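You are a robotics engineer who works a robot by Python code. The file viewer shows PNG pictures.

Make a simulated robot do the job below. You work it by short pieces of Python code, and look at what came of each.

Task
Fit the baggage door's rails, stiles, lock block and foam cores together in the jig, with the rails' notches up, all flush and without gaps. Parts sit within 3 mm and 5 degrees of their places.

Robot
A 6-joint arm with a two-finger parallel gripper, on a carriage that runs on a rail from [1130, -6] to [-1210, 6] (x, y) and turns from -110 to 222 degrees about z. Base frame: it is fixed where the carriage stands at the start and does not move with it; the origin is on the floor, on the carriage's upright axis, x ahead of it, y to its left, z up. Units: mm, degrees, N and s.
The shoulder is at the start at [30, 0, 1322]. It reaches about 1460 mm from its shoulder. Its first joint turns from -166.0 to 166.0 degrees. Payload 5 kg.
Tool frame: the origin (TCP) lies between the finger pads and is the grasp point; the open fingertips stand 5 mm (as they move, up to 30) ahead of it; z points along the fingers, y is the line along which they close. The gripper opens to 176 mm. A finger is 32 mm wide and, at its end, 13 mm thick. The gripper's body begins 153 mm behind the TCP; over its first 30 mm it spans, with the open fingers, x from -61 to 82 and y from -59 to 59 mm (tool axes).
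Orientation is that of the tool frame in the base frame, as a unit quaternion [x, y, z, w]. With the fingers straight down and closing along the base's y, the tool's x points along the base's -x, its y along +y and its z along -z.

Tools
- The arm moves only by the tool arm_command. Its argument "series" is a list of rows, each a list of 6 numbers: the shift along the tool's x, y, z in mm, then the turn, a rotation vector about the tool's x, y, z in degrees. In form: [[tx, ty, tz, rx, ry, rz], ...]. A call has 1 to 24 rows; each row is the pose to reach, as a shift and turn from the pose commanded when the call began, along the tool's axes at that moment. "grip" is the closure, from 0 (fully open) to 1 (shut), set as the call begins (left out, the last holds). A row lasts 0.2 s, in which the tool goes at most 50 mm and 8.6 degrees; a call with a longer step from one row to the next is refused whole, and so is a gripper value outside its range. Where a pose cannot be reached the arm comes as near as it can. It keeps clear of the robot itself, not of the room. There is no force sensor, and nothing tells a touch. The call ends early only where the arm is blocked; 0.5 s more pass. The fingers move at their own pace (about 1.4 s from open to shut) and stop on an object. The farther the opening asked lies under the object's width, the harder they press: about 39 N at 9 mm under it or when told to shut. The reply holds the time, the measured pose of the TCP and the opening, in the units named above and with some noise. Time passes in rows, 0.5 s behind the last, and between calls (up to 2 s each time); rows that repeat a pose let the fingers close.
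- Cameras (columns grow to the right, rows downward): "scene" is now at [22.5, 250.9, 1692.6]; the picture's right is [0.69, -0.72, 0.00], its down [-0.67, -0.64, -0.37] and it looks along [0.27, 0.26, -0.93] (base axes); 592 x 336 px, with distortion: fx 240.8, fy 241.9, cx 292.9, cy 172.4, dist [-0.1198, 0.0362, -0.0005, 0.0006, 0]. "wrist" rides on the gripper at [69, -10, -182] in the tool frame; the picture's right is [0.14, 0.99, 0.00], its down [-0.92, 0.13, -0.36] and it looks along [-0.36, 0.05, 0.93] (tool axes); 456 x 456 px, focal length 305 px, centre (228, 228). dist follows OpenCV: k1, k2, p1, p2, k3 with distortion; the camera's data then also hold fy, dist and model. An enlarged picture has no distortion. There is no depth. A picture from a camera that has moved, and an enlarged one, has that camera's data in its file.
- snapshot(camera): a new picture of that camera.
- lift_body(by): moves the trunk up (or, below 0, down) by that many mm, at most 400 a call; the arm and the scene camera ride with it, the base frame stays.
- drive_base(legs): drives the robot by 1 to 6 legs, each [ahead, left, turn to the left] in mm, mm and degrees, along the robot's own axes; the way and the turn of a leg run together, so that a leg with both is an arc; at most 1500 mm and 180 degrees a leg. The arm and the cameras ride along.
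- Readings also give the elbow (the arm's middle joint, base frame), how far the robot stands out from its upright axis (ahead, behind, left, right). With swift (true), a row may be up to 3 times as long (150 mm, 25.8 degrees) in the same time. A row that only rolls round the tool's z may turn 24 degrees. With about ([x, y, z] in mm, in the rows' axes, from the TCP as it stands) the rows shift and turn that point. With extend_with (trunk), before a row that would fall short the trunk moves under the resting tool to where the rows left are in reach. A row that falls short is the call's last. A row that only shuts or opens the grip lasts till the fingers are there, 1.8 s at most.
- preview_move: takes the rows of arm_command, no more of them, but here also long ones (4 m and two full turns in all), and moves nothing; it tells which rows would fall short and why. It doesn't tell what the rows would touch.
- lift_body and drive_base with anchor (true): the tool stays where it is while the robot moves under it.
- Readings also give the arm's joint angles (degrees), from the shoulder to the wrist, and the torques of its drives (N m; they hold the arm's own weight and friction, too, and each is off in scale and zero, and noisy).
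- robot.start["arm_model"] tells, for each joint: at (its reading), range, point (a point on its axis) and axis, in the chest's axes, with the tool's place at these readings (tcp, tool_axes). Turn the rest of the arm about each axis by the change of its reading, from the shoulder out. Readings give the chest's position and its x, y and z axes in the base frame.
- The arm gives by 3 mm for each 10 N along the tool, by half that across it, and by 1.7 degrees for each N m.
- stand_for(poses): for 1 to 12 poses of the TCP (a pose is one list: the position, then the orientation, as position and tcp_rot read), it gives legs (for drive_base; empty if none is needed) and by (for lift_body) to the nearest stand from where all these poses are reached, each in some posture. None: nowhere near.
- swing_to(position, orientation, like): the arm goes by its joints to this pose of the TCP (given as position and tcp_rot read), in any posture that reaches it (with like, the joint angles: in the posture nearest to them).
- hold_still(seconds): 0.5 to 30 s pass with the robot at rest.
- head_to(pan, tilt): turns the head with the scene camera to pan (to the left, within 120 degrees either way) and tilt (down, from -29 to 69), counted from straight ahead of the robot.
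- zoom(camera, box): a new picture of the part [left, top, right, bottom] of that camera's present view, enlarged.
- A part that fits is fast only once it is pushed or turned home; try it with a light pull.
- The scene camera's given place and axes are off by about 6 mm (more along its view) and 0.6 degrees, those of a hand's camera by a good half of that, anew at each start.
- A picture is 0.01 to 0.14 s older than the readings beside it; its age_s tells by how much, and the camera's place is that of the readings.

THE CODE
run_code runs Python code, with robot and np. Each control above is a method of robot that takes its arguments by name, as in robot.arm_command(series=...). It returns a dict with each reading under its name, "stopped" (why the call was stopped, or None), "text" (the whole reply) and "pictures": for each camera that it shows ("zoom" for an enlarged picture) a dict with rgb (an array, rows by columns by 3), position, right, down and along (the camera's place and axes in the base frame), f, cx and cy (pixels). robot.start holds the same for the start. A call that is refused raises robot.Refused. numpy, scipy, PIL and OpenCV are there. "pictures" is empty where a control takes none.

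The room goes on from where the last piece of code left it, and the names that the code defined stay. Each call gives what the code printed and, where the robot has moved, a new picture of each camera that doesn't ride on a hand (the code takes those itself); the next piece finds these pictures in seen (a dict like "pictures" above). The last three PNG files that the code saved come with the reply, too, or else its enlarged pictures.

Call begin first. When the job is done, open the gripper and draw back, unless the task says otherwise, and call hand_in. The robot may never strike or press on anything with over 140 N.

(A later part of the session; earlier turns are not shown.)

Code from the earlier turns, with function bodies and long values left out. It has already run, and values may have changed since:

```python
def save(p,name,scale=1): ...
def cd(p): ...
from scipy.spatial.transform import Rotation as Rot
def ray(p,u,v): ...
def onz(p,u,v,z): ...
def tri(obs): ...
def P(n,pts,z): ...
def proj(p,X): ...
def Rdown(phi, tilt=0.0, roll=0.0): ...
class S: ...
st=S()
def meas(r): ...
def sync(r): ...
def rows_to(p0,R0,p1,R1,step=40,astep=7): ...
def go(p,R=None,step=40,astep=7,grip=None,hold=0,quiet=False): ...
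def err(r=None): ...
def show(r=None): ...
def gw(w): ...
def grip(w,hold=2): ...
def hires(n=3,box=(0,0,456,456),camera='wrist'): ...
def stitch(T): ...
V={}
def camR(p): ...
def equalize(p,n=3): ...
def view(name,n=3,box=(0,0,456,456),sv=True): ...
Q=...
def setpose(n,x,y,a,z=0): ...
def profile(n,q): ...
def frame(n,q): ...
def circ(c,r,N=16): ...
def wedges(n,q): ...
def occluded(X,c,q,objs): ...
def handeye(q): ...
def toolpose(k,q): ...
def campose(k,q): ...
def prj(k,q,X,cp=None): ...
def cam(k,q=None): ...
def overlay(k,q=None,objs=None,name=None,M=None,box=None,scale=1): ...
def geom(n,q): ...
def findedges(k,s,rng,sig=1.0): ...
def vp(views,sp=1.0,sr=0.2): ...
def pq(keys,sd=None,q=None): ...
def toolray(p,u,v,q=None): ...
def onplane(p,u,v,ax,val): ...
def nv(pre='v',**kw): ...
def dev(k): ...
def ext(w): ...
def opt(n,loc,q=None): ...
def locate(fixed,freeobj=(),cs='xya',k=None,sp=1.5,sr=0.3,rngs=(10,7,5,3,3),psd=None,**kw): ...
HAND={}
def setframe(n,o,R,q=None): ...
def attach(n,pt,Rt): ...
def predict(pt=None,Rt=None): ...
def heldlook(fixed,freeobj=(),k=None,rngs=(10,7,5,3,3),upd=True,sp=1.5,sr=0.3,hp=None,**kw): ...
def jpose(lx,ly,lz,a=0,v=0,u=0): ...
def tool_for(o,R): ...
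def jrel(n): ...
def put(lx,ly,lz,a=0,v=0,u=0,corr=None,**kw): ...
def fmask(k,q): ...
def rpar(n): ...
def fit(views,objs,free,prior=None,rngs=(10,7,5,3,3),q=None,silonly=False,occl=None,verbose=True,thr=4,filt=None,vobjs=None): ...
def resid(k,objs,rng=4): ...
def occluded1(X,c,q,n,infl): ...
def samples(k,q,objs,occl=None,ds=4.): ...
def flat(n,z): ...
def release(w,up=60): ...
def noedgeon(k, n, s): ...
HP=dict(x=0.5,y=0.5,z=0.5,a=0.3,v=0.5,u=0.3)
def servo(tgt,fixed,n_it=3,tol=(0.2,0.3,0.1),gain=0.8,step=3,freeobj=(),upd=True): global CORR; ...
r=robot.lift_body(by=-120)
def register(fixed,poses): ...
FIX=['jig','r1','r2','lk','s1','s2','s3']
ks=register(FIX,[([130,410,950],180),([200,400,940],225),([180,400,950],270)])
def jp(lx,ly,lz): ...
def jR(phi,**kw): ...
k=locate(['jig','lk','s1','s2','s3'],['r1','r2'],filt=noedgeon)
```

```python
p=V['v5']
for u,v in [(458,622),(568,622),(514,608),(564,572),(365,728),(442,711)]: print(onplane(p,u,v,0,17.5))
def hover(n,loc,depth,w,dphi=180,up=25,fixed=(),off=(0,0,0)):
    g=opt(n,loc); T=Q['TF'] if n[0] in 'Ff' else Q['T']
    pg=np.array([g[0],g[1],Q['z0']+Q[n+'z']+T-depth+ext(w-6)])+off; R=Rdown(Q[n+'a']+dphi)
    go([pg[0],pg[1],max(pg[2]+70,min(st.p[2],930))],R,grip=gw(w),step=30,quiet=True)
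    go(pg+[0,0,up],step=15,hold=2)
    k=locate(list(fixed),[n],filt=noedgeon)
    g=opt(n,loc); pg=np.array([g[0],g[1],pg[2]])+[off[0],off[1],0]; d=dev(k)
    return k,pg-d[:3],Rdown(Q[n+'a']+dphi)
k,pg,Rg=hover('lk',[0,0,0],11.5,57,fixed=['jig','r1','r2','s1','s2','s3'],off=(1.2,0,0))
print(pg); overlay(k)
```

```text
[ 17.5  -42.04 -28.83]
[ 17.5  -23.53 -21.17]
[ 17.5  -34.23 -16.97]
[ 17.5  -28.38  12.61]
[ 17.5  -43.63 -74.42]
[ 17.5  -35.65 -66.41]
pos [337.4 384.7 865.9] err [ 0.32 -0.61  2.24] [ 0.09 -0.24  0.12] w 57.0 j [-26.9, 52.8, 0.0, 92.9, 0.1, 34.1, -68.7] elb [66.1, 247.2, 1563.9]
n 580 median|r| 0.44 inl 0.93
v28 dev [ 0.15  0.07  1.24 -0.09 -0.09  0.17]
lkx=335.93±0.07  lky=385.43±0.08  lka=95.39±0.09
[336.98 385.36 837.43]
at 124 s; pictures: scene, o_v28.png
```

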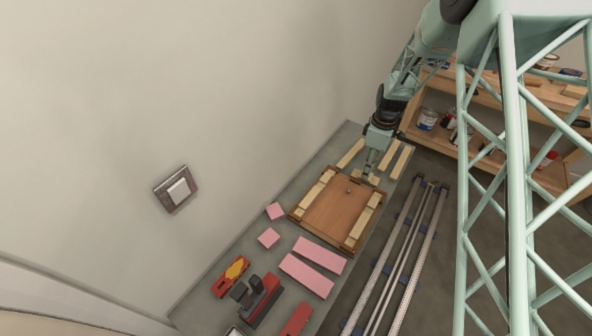

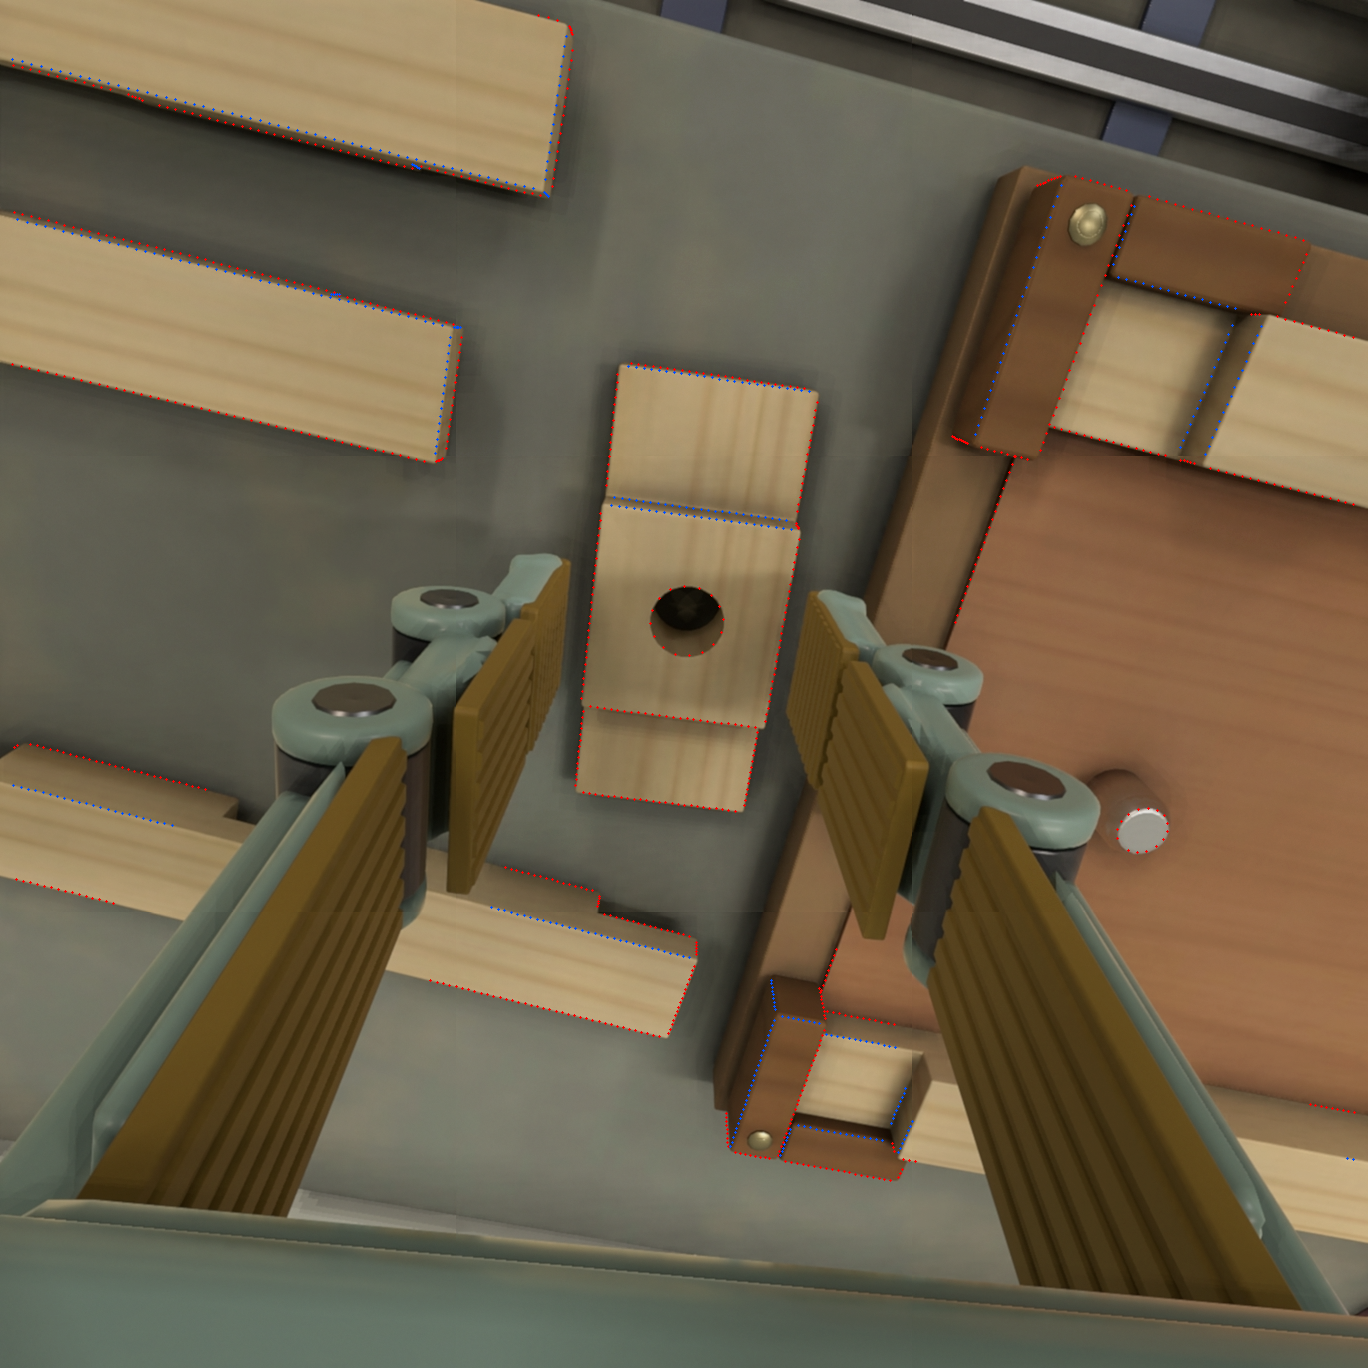

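```python
def pick(n,pg,Rg,w,fixed,lift=60):
    go(pg+[0,0,6],Rg,step=8,quiet=True)
    go(pg,Rg,step=3,hold=1)
    k=locate(list(fixed),filt=noedgeon)
    pt,Rt=toolpose(k,Q); print('tip depth',Q['z0']+Q[n+'z']+Q['T']-(pt[2]-ext(st.last['grip_width'])))
    attach(n,pt,Rt); HAND['t'][1]=0
    grip(w,hold=3)
    go(st.p+[0,0,12],step=4,quiet=True)
    go(st.p+[0,0,lift-12],step=15,hold=1)
    return heldlook(list(fixed),filt=noedgeon)
k=pick('lk',pg+[0,0,0.5],Rg,38,['jig','r1','r2','s1','s2','s3'],lift=70)
CORR=np.zeros(6)
print('pin',np.array([Q['px'],Q['py']]),frame('jig',Q)[1].T@(np.array([Q['px'],Q['py'],Q['pz']])-frame('jig',Q)[0]))
put(76,0,50,step=25,quiet=True)
k=servo((76,0,22),['jig','r1','r2','s1'],n_it=2,tol=(0.3,0.3,0.3),step=10)
overlay(k)
```

```text
pos [339.1 385.4 840.5] err [2.12 0.04 2.57] [ 0.09 -0.24  0.04] w 57.0 j [-26.9, 54.6, 0.0, 92.8, 0.1, 32.4, -68.7] elb [78.1, 251.7, 1546.8]
n 395 median|r| 0.55 inl 0.90
v29 dev [ 0.59  0.07  0.04 -0.05 -0.15  0.09]
tip depth 11.93231212739704
pos [339.1 385.4 840.5] err [2.12 0.04 2.57] [ 0.09 -0.24  0.04] w 50.0 j [-26.8, 54.6, 0.0, 92.8, 0.1, 32.3, -68.7] elb [78.1, 251.7, 1546.8]
pos [336.  385.2 908.4] err [-0.98 -0.16  0.47] [ 0.09 -0.24  0.04] w 50.0 j [-26.9, 49.8, 0.0, 92.8, 0.1, 37.2, -68.6] elb [48.8, 239.4, 1587.5]
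n 511 median|r| 0.44 inl 0.95
n 114 median|r| 0.39 inl 0.95
v30 dev [-0.12  0.17  1.57 -0.06 -0.25  0.03]
lkx=336.98±0.10  lky=385.68±0.17  lkz=71.27±0.36  lka=95.42±0.09  lkv=-0.05±0.25  lku=-0.10±0.35
  in hand [-0.2   0.03 39.06] [ 0.   -0.14  0.15]
pin [207.82 408.75] [75.97 -0.12 18.81]
n 453 median|r| 0.21 inl 0.99
n 109 median|r| 0.29 inl 0.95
v31 dev [-0.21  0.06  0.41  0.18 -0.17  0.14]
lkx=207.81±0.14  lky=408.95±0.07  lkz=42.84±0.29  lka=-0.13±0.08  lkv=-0.11±0.20  lku=0.20±0.25
  in hand [-0.26 -0.06 39.12] [-0.03 -0.08  0.17]
   rel [75.97  0.09 22.34  0.11 -0.11  0.2 ] err [-0.03  0.09  0.34  0.11 -0.11  0.2 ]
at 135 s; pictures: scene, o_v31.png
```

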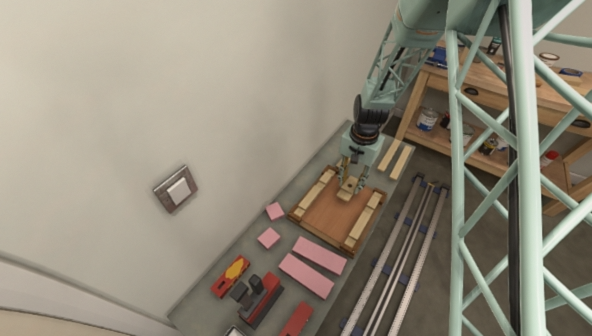

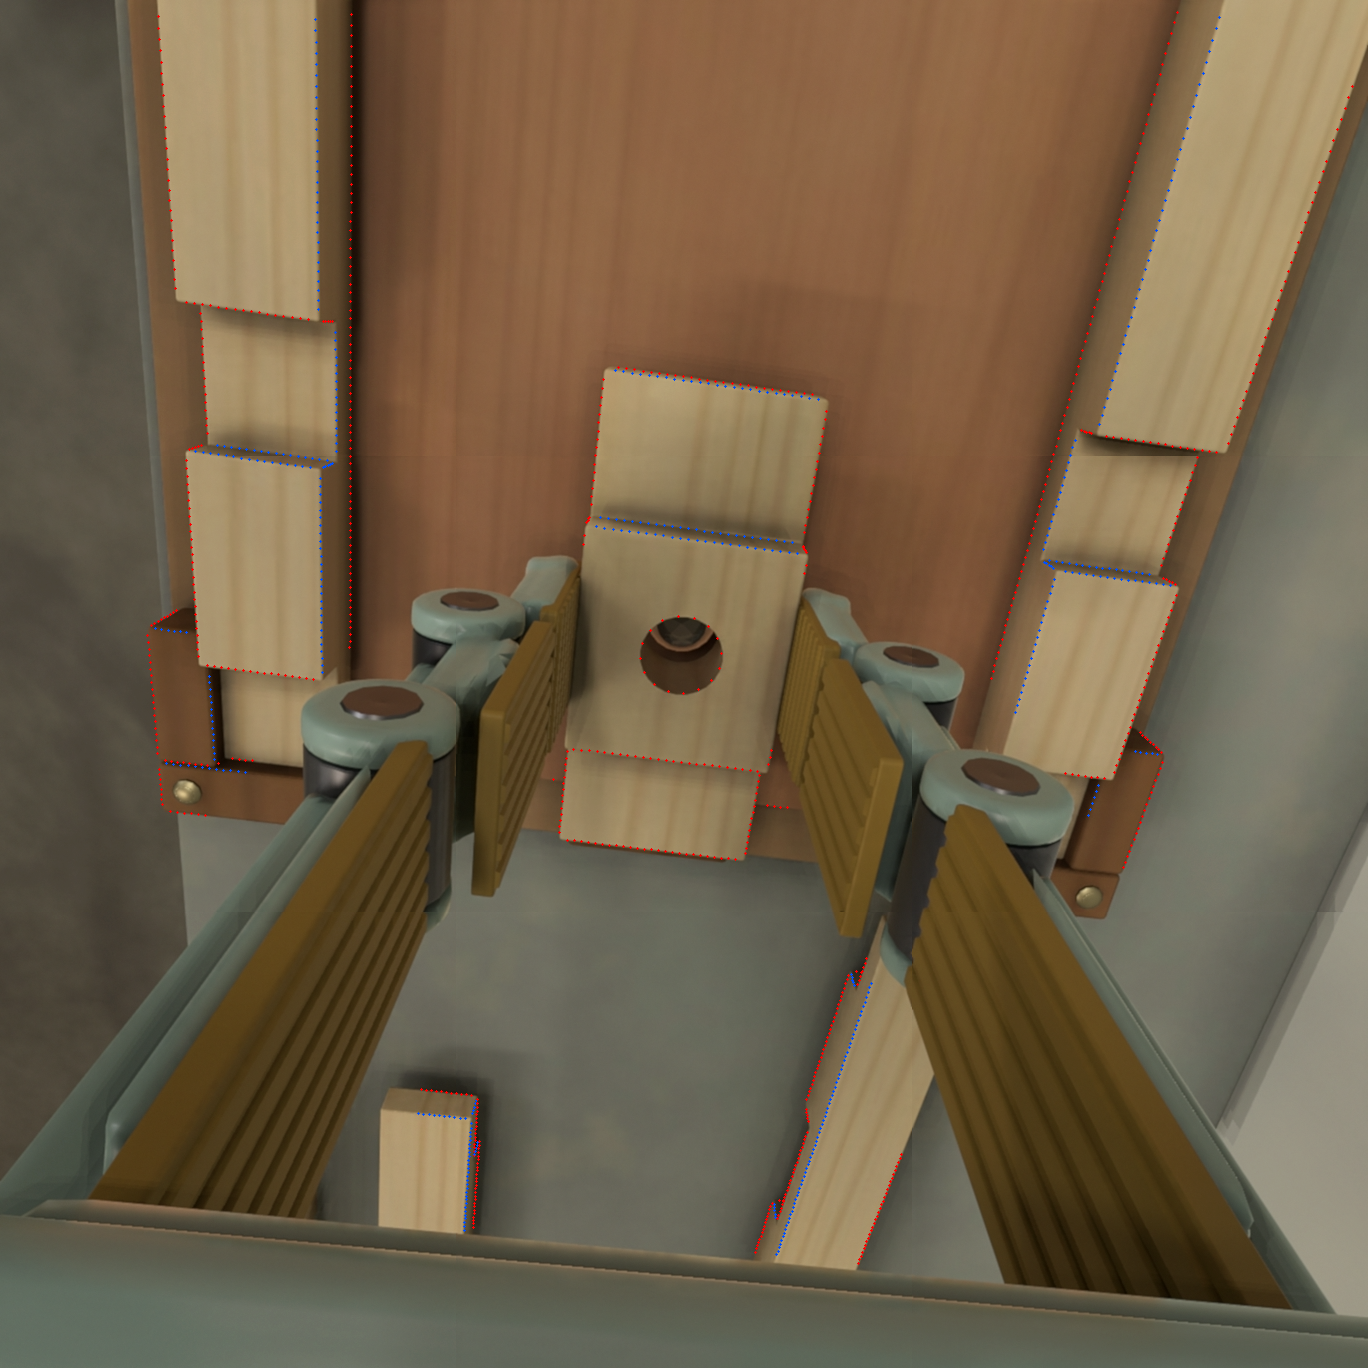

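```python
CORR=np.array([-0.1,0.08,0.3,0.1,-0.1,0.1])
put(76.15,0,10,step=3,hold=2,quiet=True)
k=heldlook(['jig','r1','r2','s1'],filt=noedgeon,hp=HP); j=jrel('lk'); print(j)
if j[2]<11.5:
    k=servo((76.15,0,1.2),['jig','r1','r2','s1'],n_it=3,tol=(0.15,0.15,0.12),step=3)
overlay(k)
```

```text
n 446 median|r| 0.21 inl 0.98
n 114 median|r| 0.25 inl 0.91
v32 dev [-0.01  0.37  0.84  0.32 -0.24  0.22]
lkx=208.16±0.14  lky=409.32±0.07  lkz=31.09±0.28  lka=-0.12±0.08  lkv=-0.14±0.19  lku=0.22±0.24
  in hand [-0.24 -0.05 39.08] [-0.02 -0.08  0.16]
[76.31  0.45 10.59  0.13 -0.14  0.22]
n 430 median|r| 0.23 inl 0.98
n 114 median|r| 0.22 inl 0.92
v33 dev [-0.32  0.2   0.45  0.31 -0.21  0.23]
lkx=207.81±0.14  lky=409.13±0.07  lkz=21.89±0.28  lka=-0.11±0.08  lkv=-0.09±0.19  lku=0.22±0.24
  in hand [-0.2  -0.04 39.04] [-0.01 -0.06  0.18]
   rel [75.97  0.26  1.39  0.13 -0.09  0.22] err [-0.18  0.26  0.19  0.13 -0.09  0.22]
n 425 median|r| 0.24 inl 0.98
n 114 median|r| 0.23 inl 0.92
v34 dev [ 0.1  -0.44  0.19  0.36 -0.19  0.32]
lkx=208.38±0.14  lky=408.32±0.07  lkz=21.63±0.28  lka=-0.13±0.08  lkv=-0.07±0.19  lku=0.27±0.24
  in hand [-0.19 -0.04 39.01] [-0.01 -0.04  0.18]
   rel [76.54 -0.54  1.12  0.12 -0.07  0.27] err [ 0.39 -0.54 -0.08  0.12 -0.07  0.27]
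n 428 median|r| 0.24 inl 0.98
n 114 median|r| 0.22 inl 0.92
v35 dev [-0.22 -0.05  0.06  0.34 -0.19 -0.04]
lkx=207.76±0.14  lky=409.12±0.07  lkz=21.47±0.28  lka=-0.60±0.08  lkv=-0.09±0.19  lku=0.24±0.24
  in hand [-0.19 -0.04 39.  ] [-0.01 -0.04  0.19]
   rel [75.92  0.25  0.97 -0.35 -0.09  0.24] err [-0.23  0.25 -0.23 -0.35 -0.09  0.24]
at 139 s; pictures: scene, o_v35.png
```

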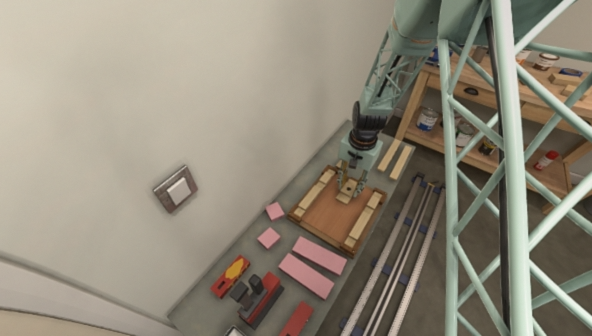

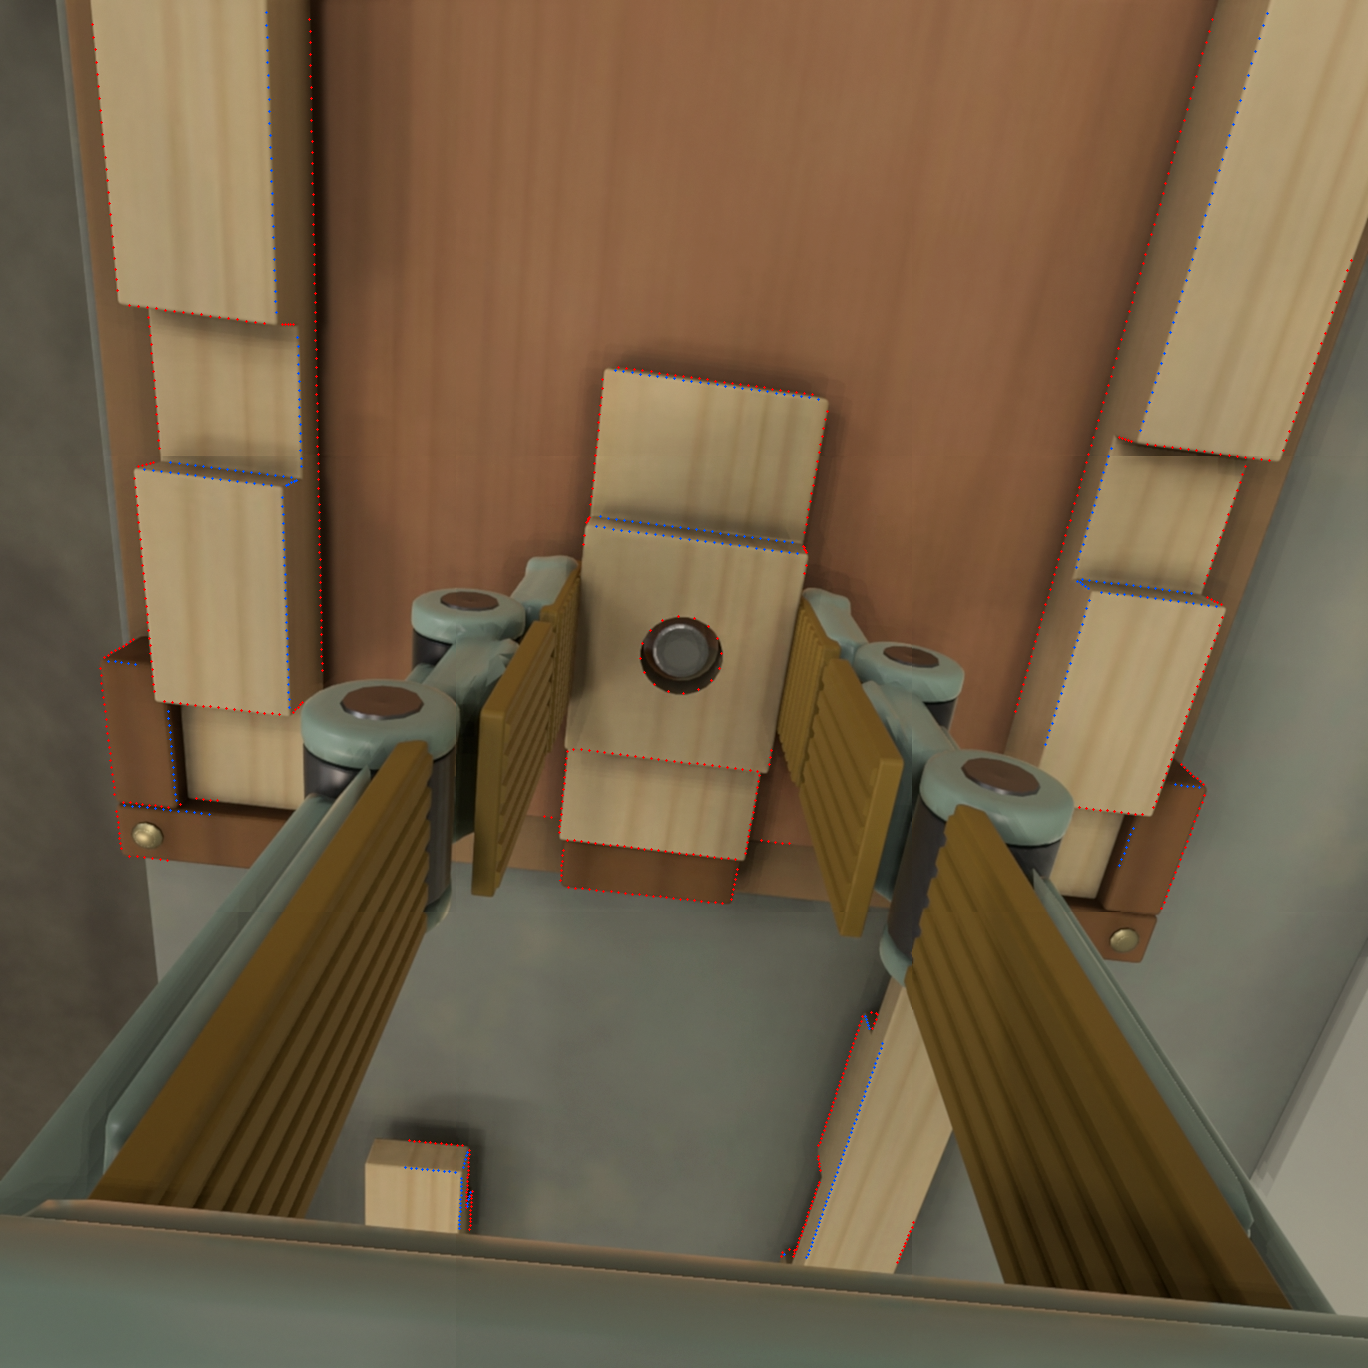

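```python
CORR=CORR+np.array([-0.05,0.08,0,0,0,-0.1])
k=servo((76.15,0,0.2),['jig','r1','r2','s1'],n_it=4,tol=(0.22,0.2,0.17),gain=0.3,step=3)
print(CORR); save(V[k],'a.png',0.5)
```

```text
n 427 median|r| 0.24 inl 0.99
n 114 median|r| 0.23 inl 0.92
v36 dev [-0.23 -0.03  1.07  0.35 -0.18 -0.16]
lkx=207.80±0.14  lky=409.07±0.07  lkz=21.48±0.28  lka=-0.61±0.08  lkv=-0.08±0.19  lku=0.25±0.24
  in hand [-0.18 -0.05 39.  ] [-0.01 -0.04  0.19]
   rel [75.96  0.2   0.98 -0.37 -0.08  0.25] err [-0.19  0.2   0.78 -0.37 -0.08  0.25]
n 428 median|r| 0.23 inl 0.98
n 114 median|r| 0.23 inl 0.92
v37 dev [-0.29  0.04  1.08  0.35 -0.18 -0.28]
lkx=207.80±0.14  lky=409.08±0.07  lkz=21.49±0.28  lka=-0.61±0.08  lkv=-0.08±0.19  lku=0.25±0.24
  in hand [-0.18 -0.04 38.99] [-0.01 -0.04  0.19]
   rel [75.96  0.21  0.98 -0.36 -0.08  0.25] err [-0.19  0.21  0.78 -0.36 -0.08  0.25]
n 433 median|r| 0.23 inl 0.98
n 114 median|r| 0.24 inl 0.92
v38 dev [ 0.26  0.64  0.56  0.29 -0.16  0.12]
lkx=208.39±0.14  lky=409.57±0.07  lkz=20.96±0.28  lka=-0.11±0.08  lkv=-0.06±0.19  lku=0.20±0.24
  in hand [-0.18 -0.04 38.99] [-0.01 -0.04  0.2 ]
   rel [76.54  0.71  0.46  0.14 -0.06  0.2 ] err [ 0.39  0.71  0.26  0.14 -0.06  0.2 ]
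n 432 median|r| 0.23 inl 0.98
n 114 median|r| 0.22 inl 0.93
v39 dev [ 0.37  0.83  0.58  0.35 -0.19  0.14]
lkx=208.40±0.14  lky=409.59±0.07  lkz=20.99±0.28  lka=-0.13±0.08  lkv=-0.09±0.19  lku=0.25±0.24
  in hand [-0.18 -0.04 38.99] [-0.01 -0.05  0.2 ]
   rel [76.55  0.73  0.48  0.12 -0.09  0.25] err [ 0.4   0.73  0.28  0.12 -0.09  0.25]
[ 0.02  0.27  0.3   0.1  -0.1   0.02]
at 142 s; pictures: scene, a.png
```

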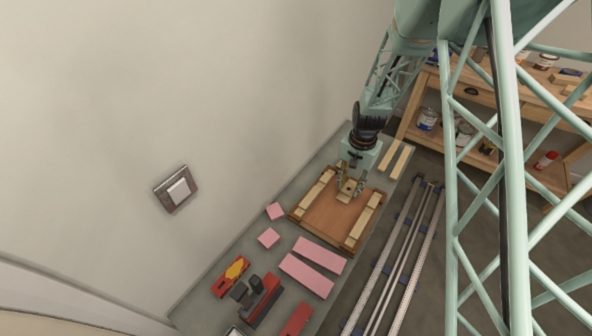

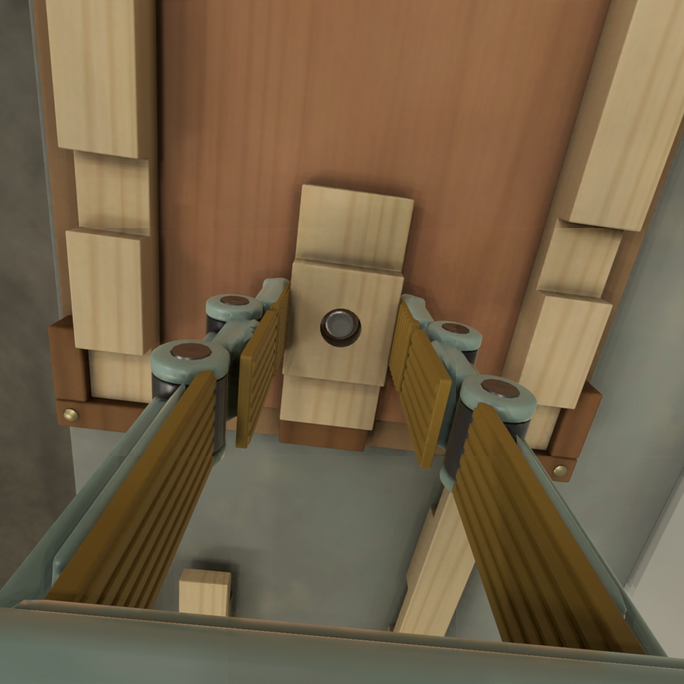

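```python
import io,contextlib
def qlook(fixed,**kw):
    with contextlib.redirect_stdout(io.StringIO()):
        return heldlook(fixed,filt=noedgeon,hp=HP,rngs=(7,4,3),**kw)
def servo(tgt,fixed,n_it=3,tol=(0.2,0.3,0.1),gain=0.4,step=3,upd=True,hold=1,ok=None):
    global CORR
    for i in range(n_it):
        put(*tgt,step=step,hold=hold,quiet=True)
        k=qlook(fixed,upd=upd); j=jrel(HAND['n']); e=j-np.r_[tgt,np.zeros(6-len(tgt))]; e[3]=(e[3]+180)%360-180
        print(k,'rel',j,'err',e,'corr',CORR[[0,1,5]])
        if (ok(e) if ok else (abs(e[0])<tol[0] and abs(e[1])<tol[1] and abs(e[3])<tol[2])): return k,True
        if i<n_it-1: CORR=CORR+gain*np.array([e[0],e[1],0,0,0,e[3]*0.6])
    return k,False
CORR=CORR+np.array([0.12,0.2,0,0,0,0])
k,ok=servo((76.15,0,0.6),['jig','r1','r2','s1'],n_it=8,tol=(0.25,0.22,0.2),gain=0.3)
print(ok); save(V[k],'a.png',0.5)
```

```text
v40 rel [76.44 -0.54  0.49  0.15 -0.15  0.27] err [ 0.29 -0.54 -0.11  0.15 -0.15  0.27] corr [0.14 0.47 0.02]
v41 rel [75.97  0.06  0.47  0.13 -0.15  0.25] err [-0.18  0.06 -0.13  0.13 -0.15  0.25] corr [0.23 0.31 0.05]
True
at 143 s; pictures: scene, a.png
```

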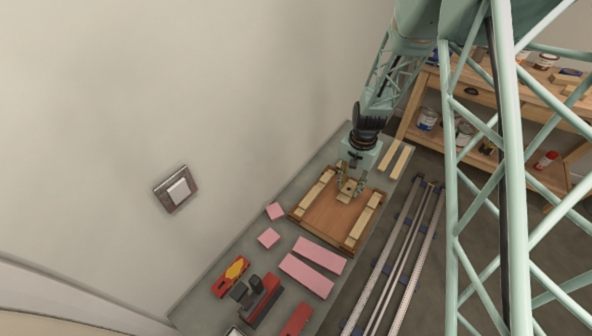

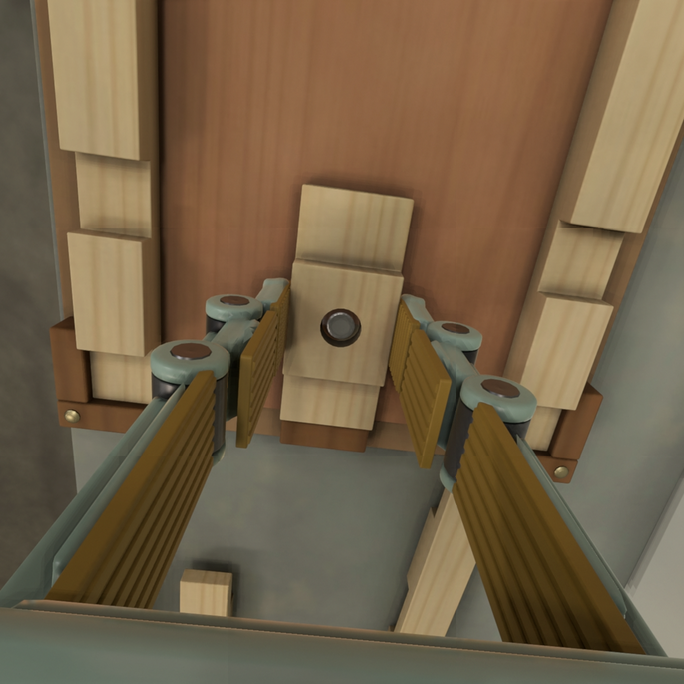

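```python
release(62,60); flat('lk',Q['jz']-Q['z0'])
go([170,415,940],Rdown(180),grip=0,step=25,hold=2,quiet=True)
k1=locate(['jig','s1','s2','s3'],['r1','r2','lk'],filt=noedgeon); print(jrel('r1'),jrel('r2'),jrel('lk'))
go([200,400,940],Rdown(270),step=25,hold=2,quiet=True)
k2=locate(['jig','s1','s2','s3'],['r1','r2','lk'],filt=noedgeon); print(jrel('r1'),jrel('r2'),jrel('lk'))
fr,pr=vp([k1,k2],1,0.3); fo=[n+c for n in('r1','r2','lk') for c in 'xyaz']
sd=fit([k1,k2],['jig','r1','r2','lk'],fr+fo,pr,rngs=(4,3),filt=noedgeon); print(jrel('r1'),jrel('r2'),jrel('lk'))
overlay(k2)
```

```text
pos [208.5 408.8 860.2] err [0.88 0.08 1.24] [ 0.29 -0.15  0.18] w 62.2 j [-33.0, 48.1, 0.0, 107.8, -0.1, 23.9, 33.1] elb [14.9, 280.2, 1601.7]
n 1118 median|r| 0.19 inl 0.98
v42 dev [ 0.82 -0.39  0.13  0.34  0.07 -0.1 ]
r1x=131.40±0.14  r1y=302.64±0.16  r1a=-0.28±0.05  r2x=132.75±0.13  r2y=516.02±0.14  r2a=-0.25±0.05  lkx=207.81±0.12  lky=409.14±0.14  lka=-0.09±0.11
[   0.01 -106.55    0.     -0.04    0.      0.  ] [  0.44 106.83   0.    -0.     0.     0.  ] [75.96  0.28  0.    0.15  0.    0.  ]
n 893 median|r| 0.31 inl 0.94
v43 dev [ 1.17  0.3   0.28  0.43 -0.15  0.38]
r1x=131.23±0.12  r1y=302.61±0.14  r1a=-0.23±0.05  r2x=132.60±0.13  r2y=516.10±0.13  r2a=-0.27±0.06  lkx=207.67±0.10  lky=409.23±0.13  lka=-0.07±0.12
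[  -0.16 -106.59    0.      0.02    0.      0.  ] [  0.3  106.91   0.    -0.02   0.     0.  ] [75.83  0.36  0.    0.18  0.    0.  ]
n 1549 median|r| 0.18 inl 0.96
[  -0.2  -106.56    0.58   -0.04    0.      0.  ] [  0.35 106.77   0.21  -0.01   0.     0.  ] [75.77  0.19  0.57  0.17  0.    0.  ]
at 151 s; pictures: scene, o_v43.png
```

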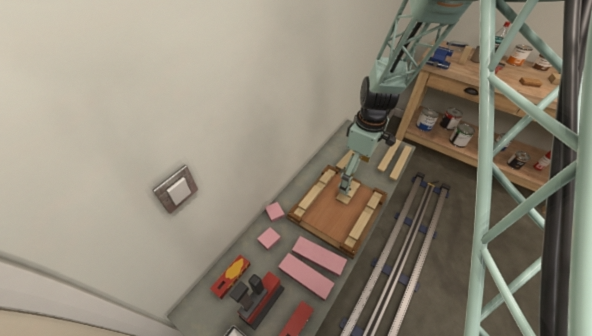

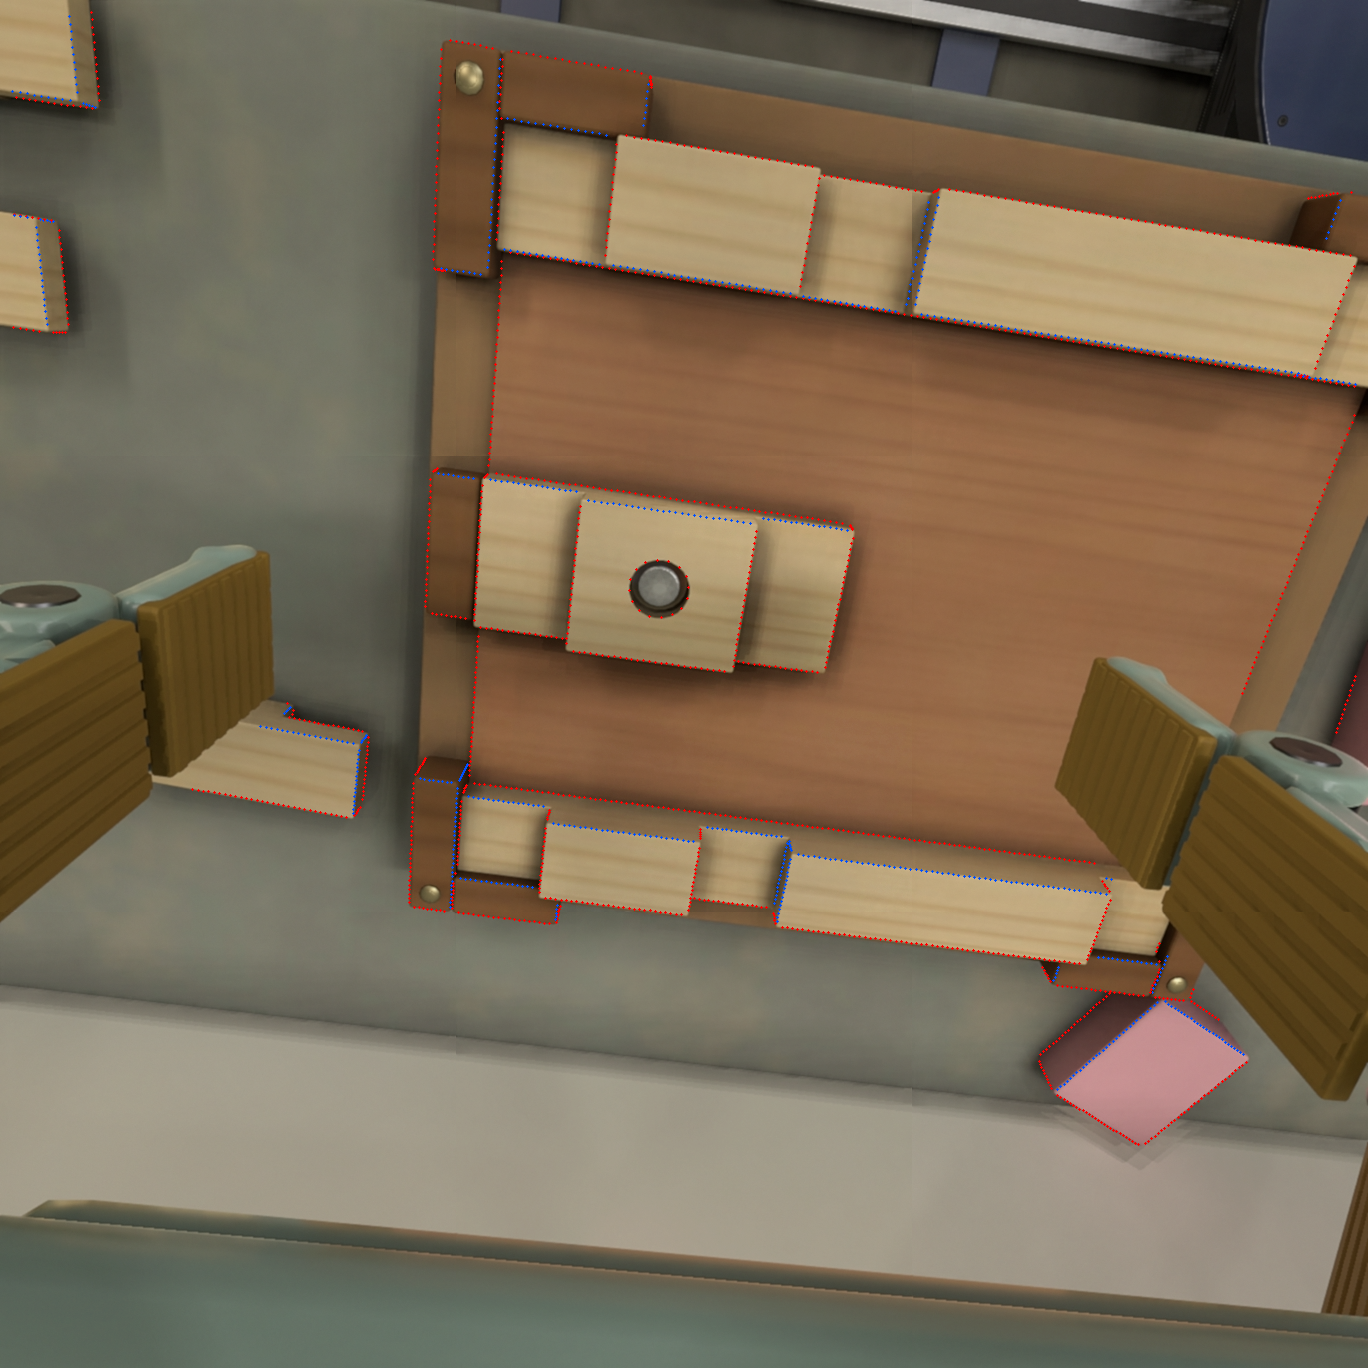

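```python
for n in('r1','r2','lk'): flat(n,Q['jz']-Q['z0']+0.35)
k,pg,Rg=hover('s3',[-46,0,0],13,42,fixed=['jig','s1','s2','r1','lk'])
overlay(k,name='a.png')
k=pick('s3',pg,Rg,20,['jig','s1','s2','r1','lk'],lift=75)
overlay(k,name='b.png')
```

```text
pos [466.2 280.3 863.5] err [ 0.92 -0.7   1.15] [0.23 0.   0.05] w 42.3 j [-17.5, 58.0, 0.0, 79.1, 0.2, 42.7, 16.5] elb [129.1, 172.0, 1510.3]
n 308 median|r| 0.14 inl 1.00
v44 dev [ 2.22  0.83  0.55 -0.09  0.19  0.22]
s3x=511.91±0.20  s3y=281.90±0.10  s3a=0.57±0.06
pos [465.  282.1 838. ] err [1.32 1.49 1.2 ] [0.23 0.   0.  ] w 42.3 j [-17.5, 59.5, 0.0, 79.3, 0.2, 41.0, 16.6] elb [135.7, 175.5, 1494.6]
n 148 median|r| 0.25 inl 0.98
v45 dev [ 1.85  1.33  1.21 -0.05 -0.02  0.13]
tip depth 12.272974626126256
pos [465.1 282.  837.6] err [1.42 1.39 0.8 ] [ 0.23 -0.11  0.  ] w 32.1 j [-17.5, 59.5, 0.0, 79.3, 0.2, 41.0, 16.6] elb [135.7, 175.5, 1494.6]
pos [464.6 281.1 913.8] err [0.92 0.49 2.  ] [0.23 0.12 0.  ] w 32.1 j [-17.5, 54.8, 0.0, 79.3, 0.2, 45.8, 16.6] elb [111.5, 168.8, 1541.4]
n 215 median|r| 0.30 inl 1.00
n 115 median|r| 0.11 inl 1.00
v46 dev [ 1.08  1.16  1.25  0.04 -0.09  0.12]
s3x=511.19±0.10  s3y=282.12±0.17  s3z=74.52±0.34  s3a=0.50±0.03  s3v=-0.54±0.18  s3u=-0.00±0.45
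  in hand [-46.35  -0.23  39.45] [-0.19 -0.45 -0.04]
at 162 s; pictures: scene, a.png, b.png
```

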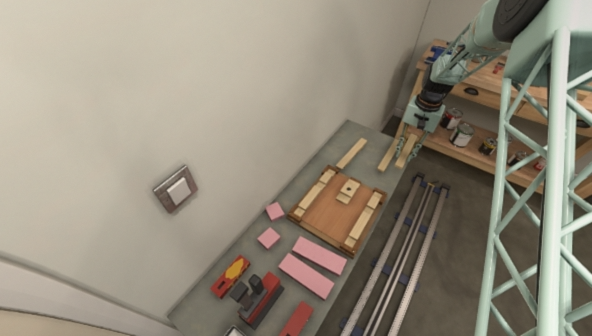

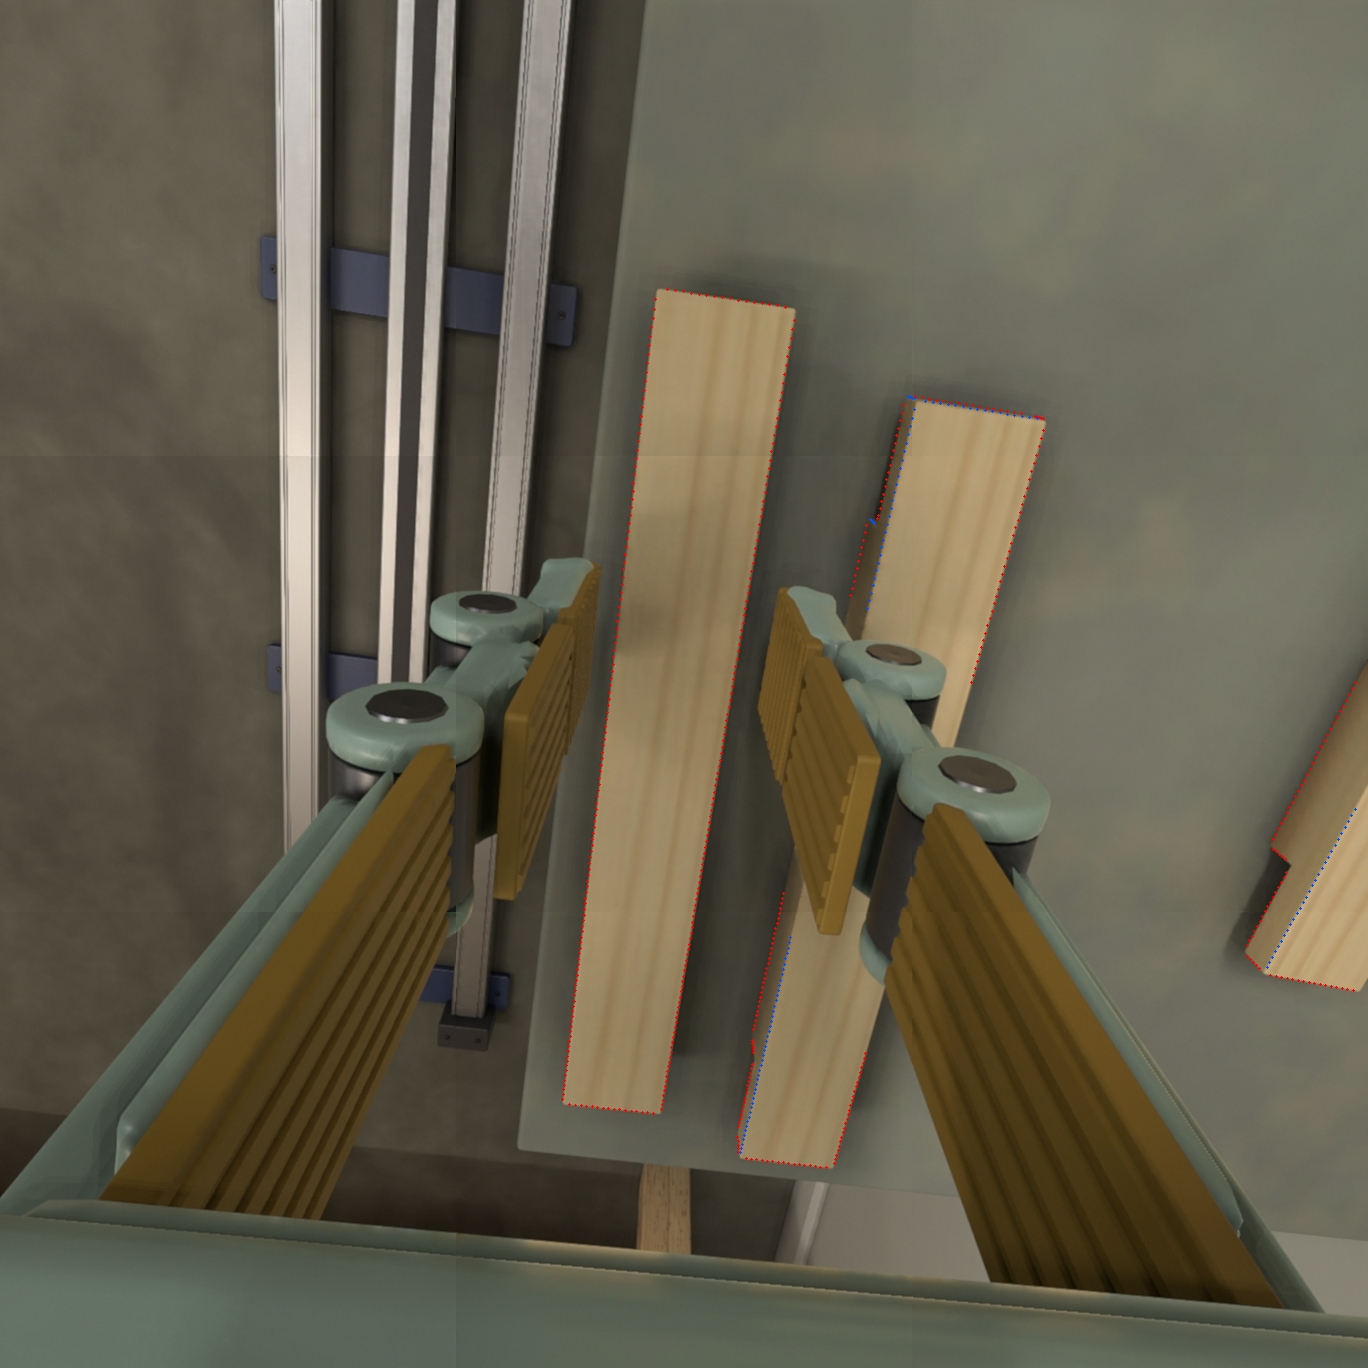

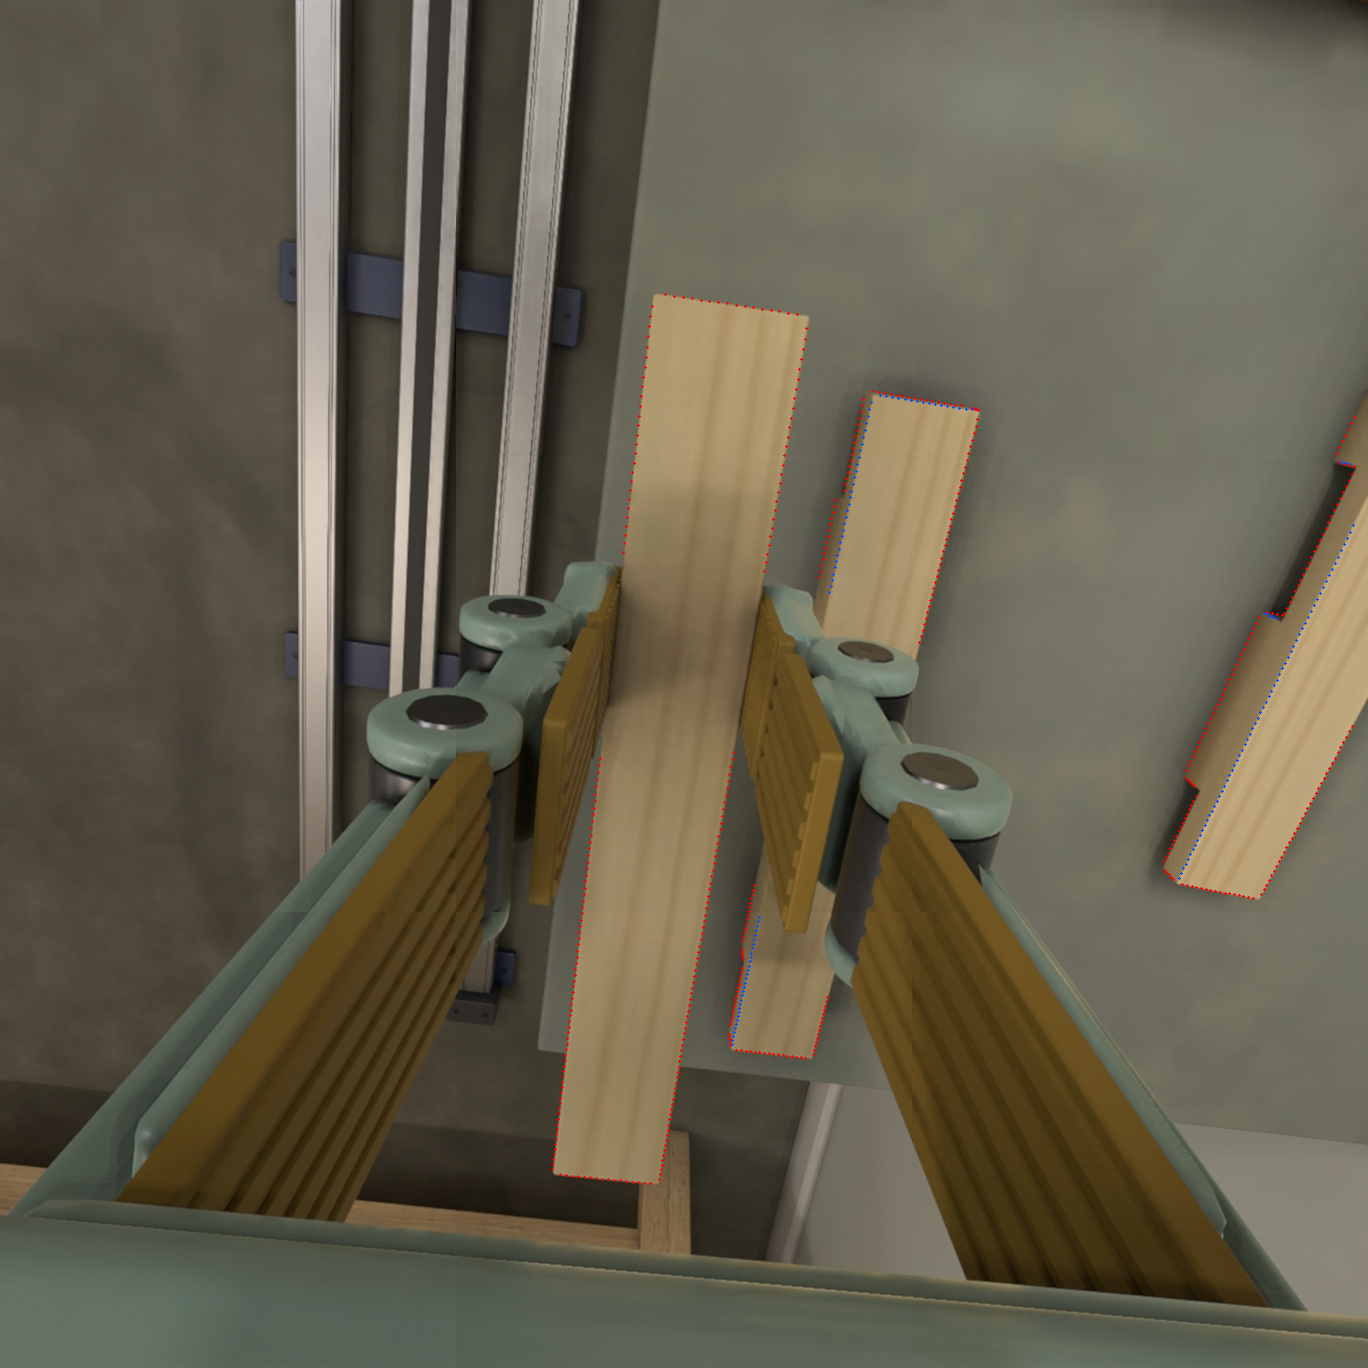

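```python
CORR=np.array([0.8,0.3,0.4,0.3,-0.15,0.2])
go([400,330,930],Rdown(215),step=25,quiet=True)
put(32,0,60,90,step=25,astep=5,quiet=True)
FJ=['jig','r1','r2','lk']
k,ok=servo((32,0.05,16,89.85),FJ,n_it=4,tol=(0.3,0.3,0.15),gain=0.6,step=10,hold=2)
print(HAND); overlay(k)
```

```text
v47 rel [32.96  0.18 16.27 89.71  0.22 -0.01] err [ 0.96  0.13  0.27 -0.14  0.22 -0.01] corr [0.8 0.3 0.2]
v48 rel [31.74 -0.69 15.92 89.72  0.23 -0.13] err [-0.26 -0.74 -0.08 -0.13  0.23 -0.13] corr [1.38 0.38 0.15]
v49 rel [31.88 -0.63 16.03 89.73  0.3  -0.1 ] err [-0.12 -0.68  0.03 -0.12  0.3  -0.1 ] corr [ 1.22 -0.06  0.1 ]
v50 rel [32.17  0.38 15.9  89.73  0.19 -0.11] err [ 0.17  0.33 -0.1  -0.12  0.19 -0.11] corr [ 1.15 -0.47  0.06]
{'n': 's3', 't': array([-45.82,  -0.13,  38.79]), 'R': array([[-1.  , -0.  ,  0.01],
       [-0.  ,  1.  ,  0.  ],
       [-0.01,  0.  , -1.  ]])}
at 169 s; pictures: scene, o_v50.png
```

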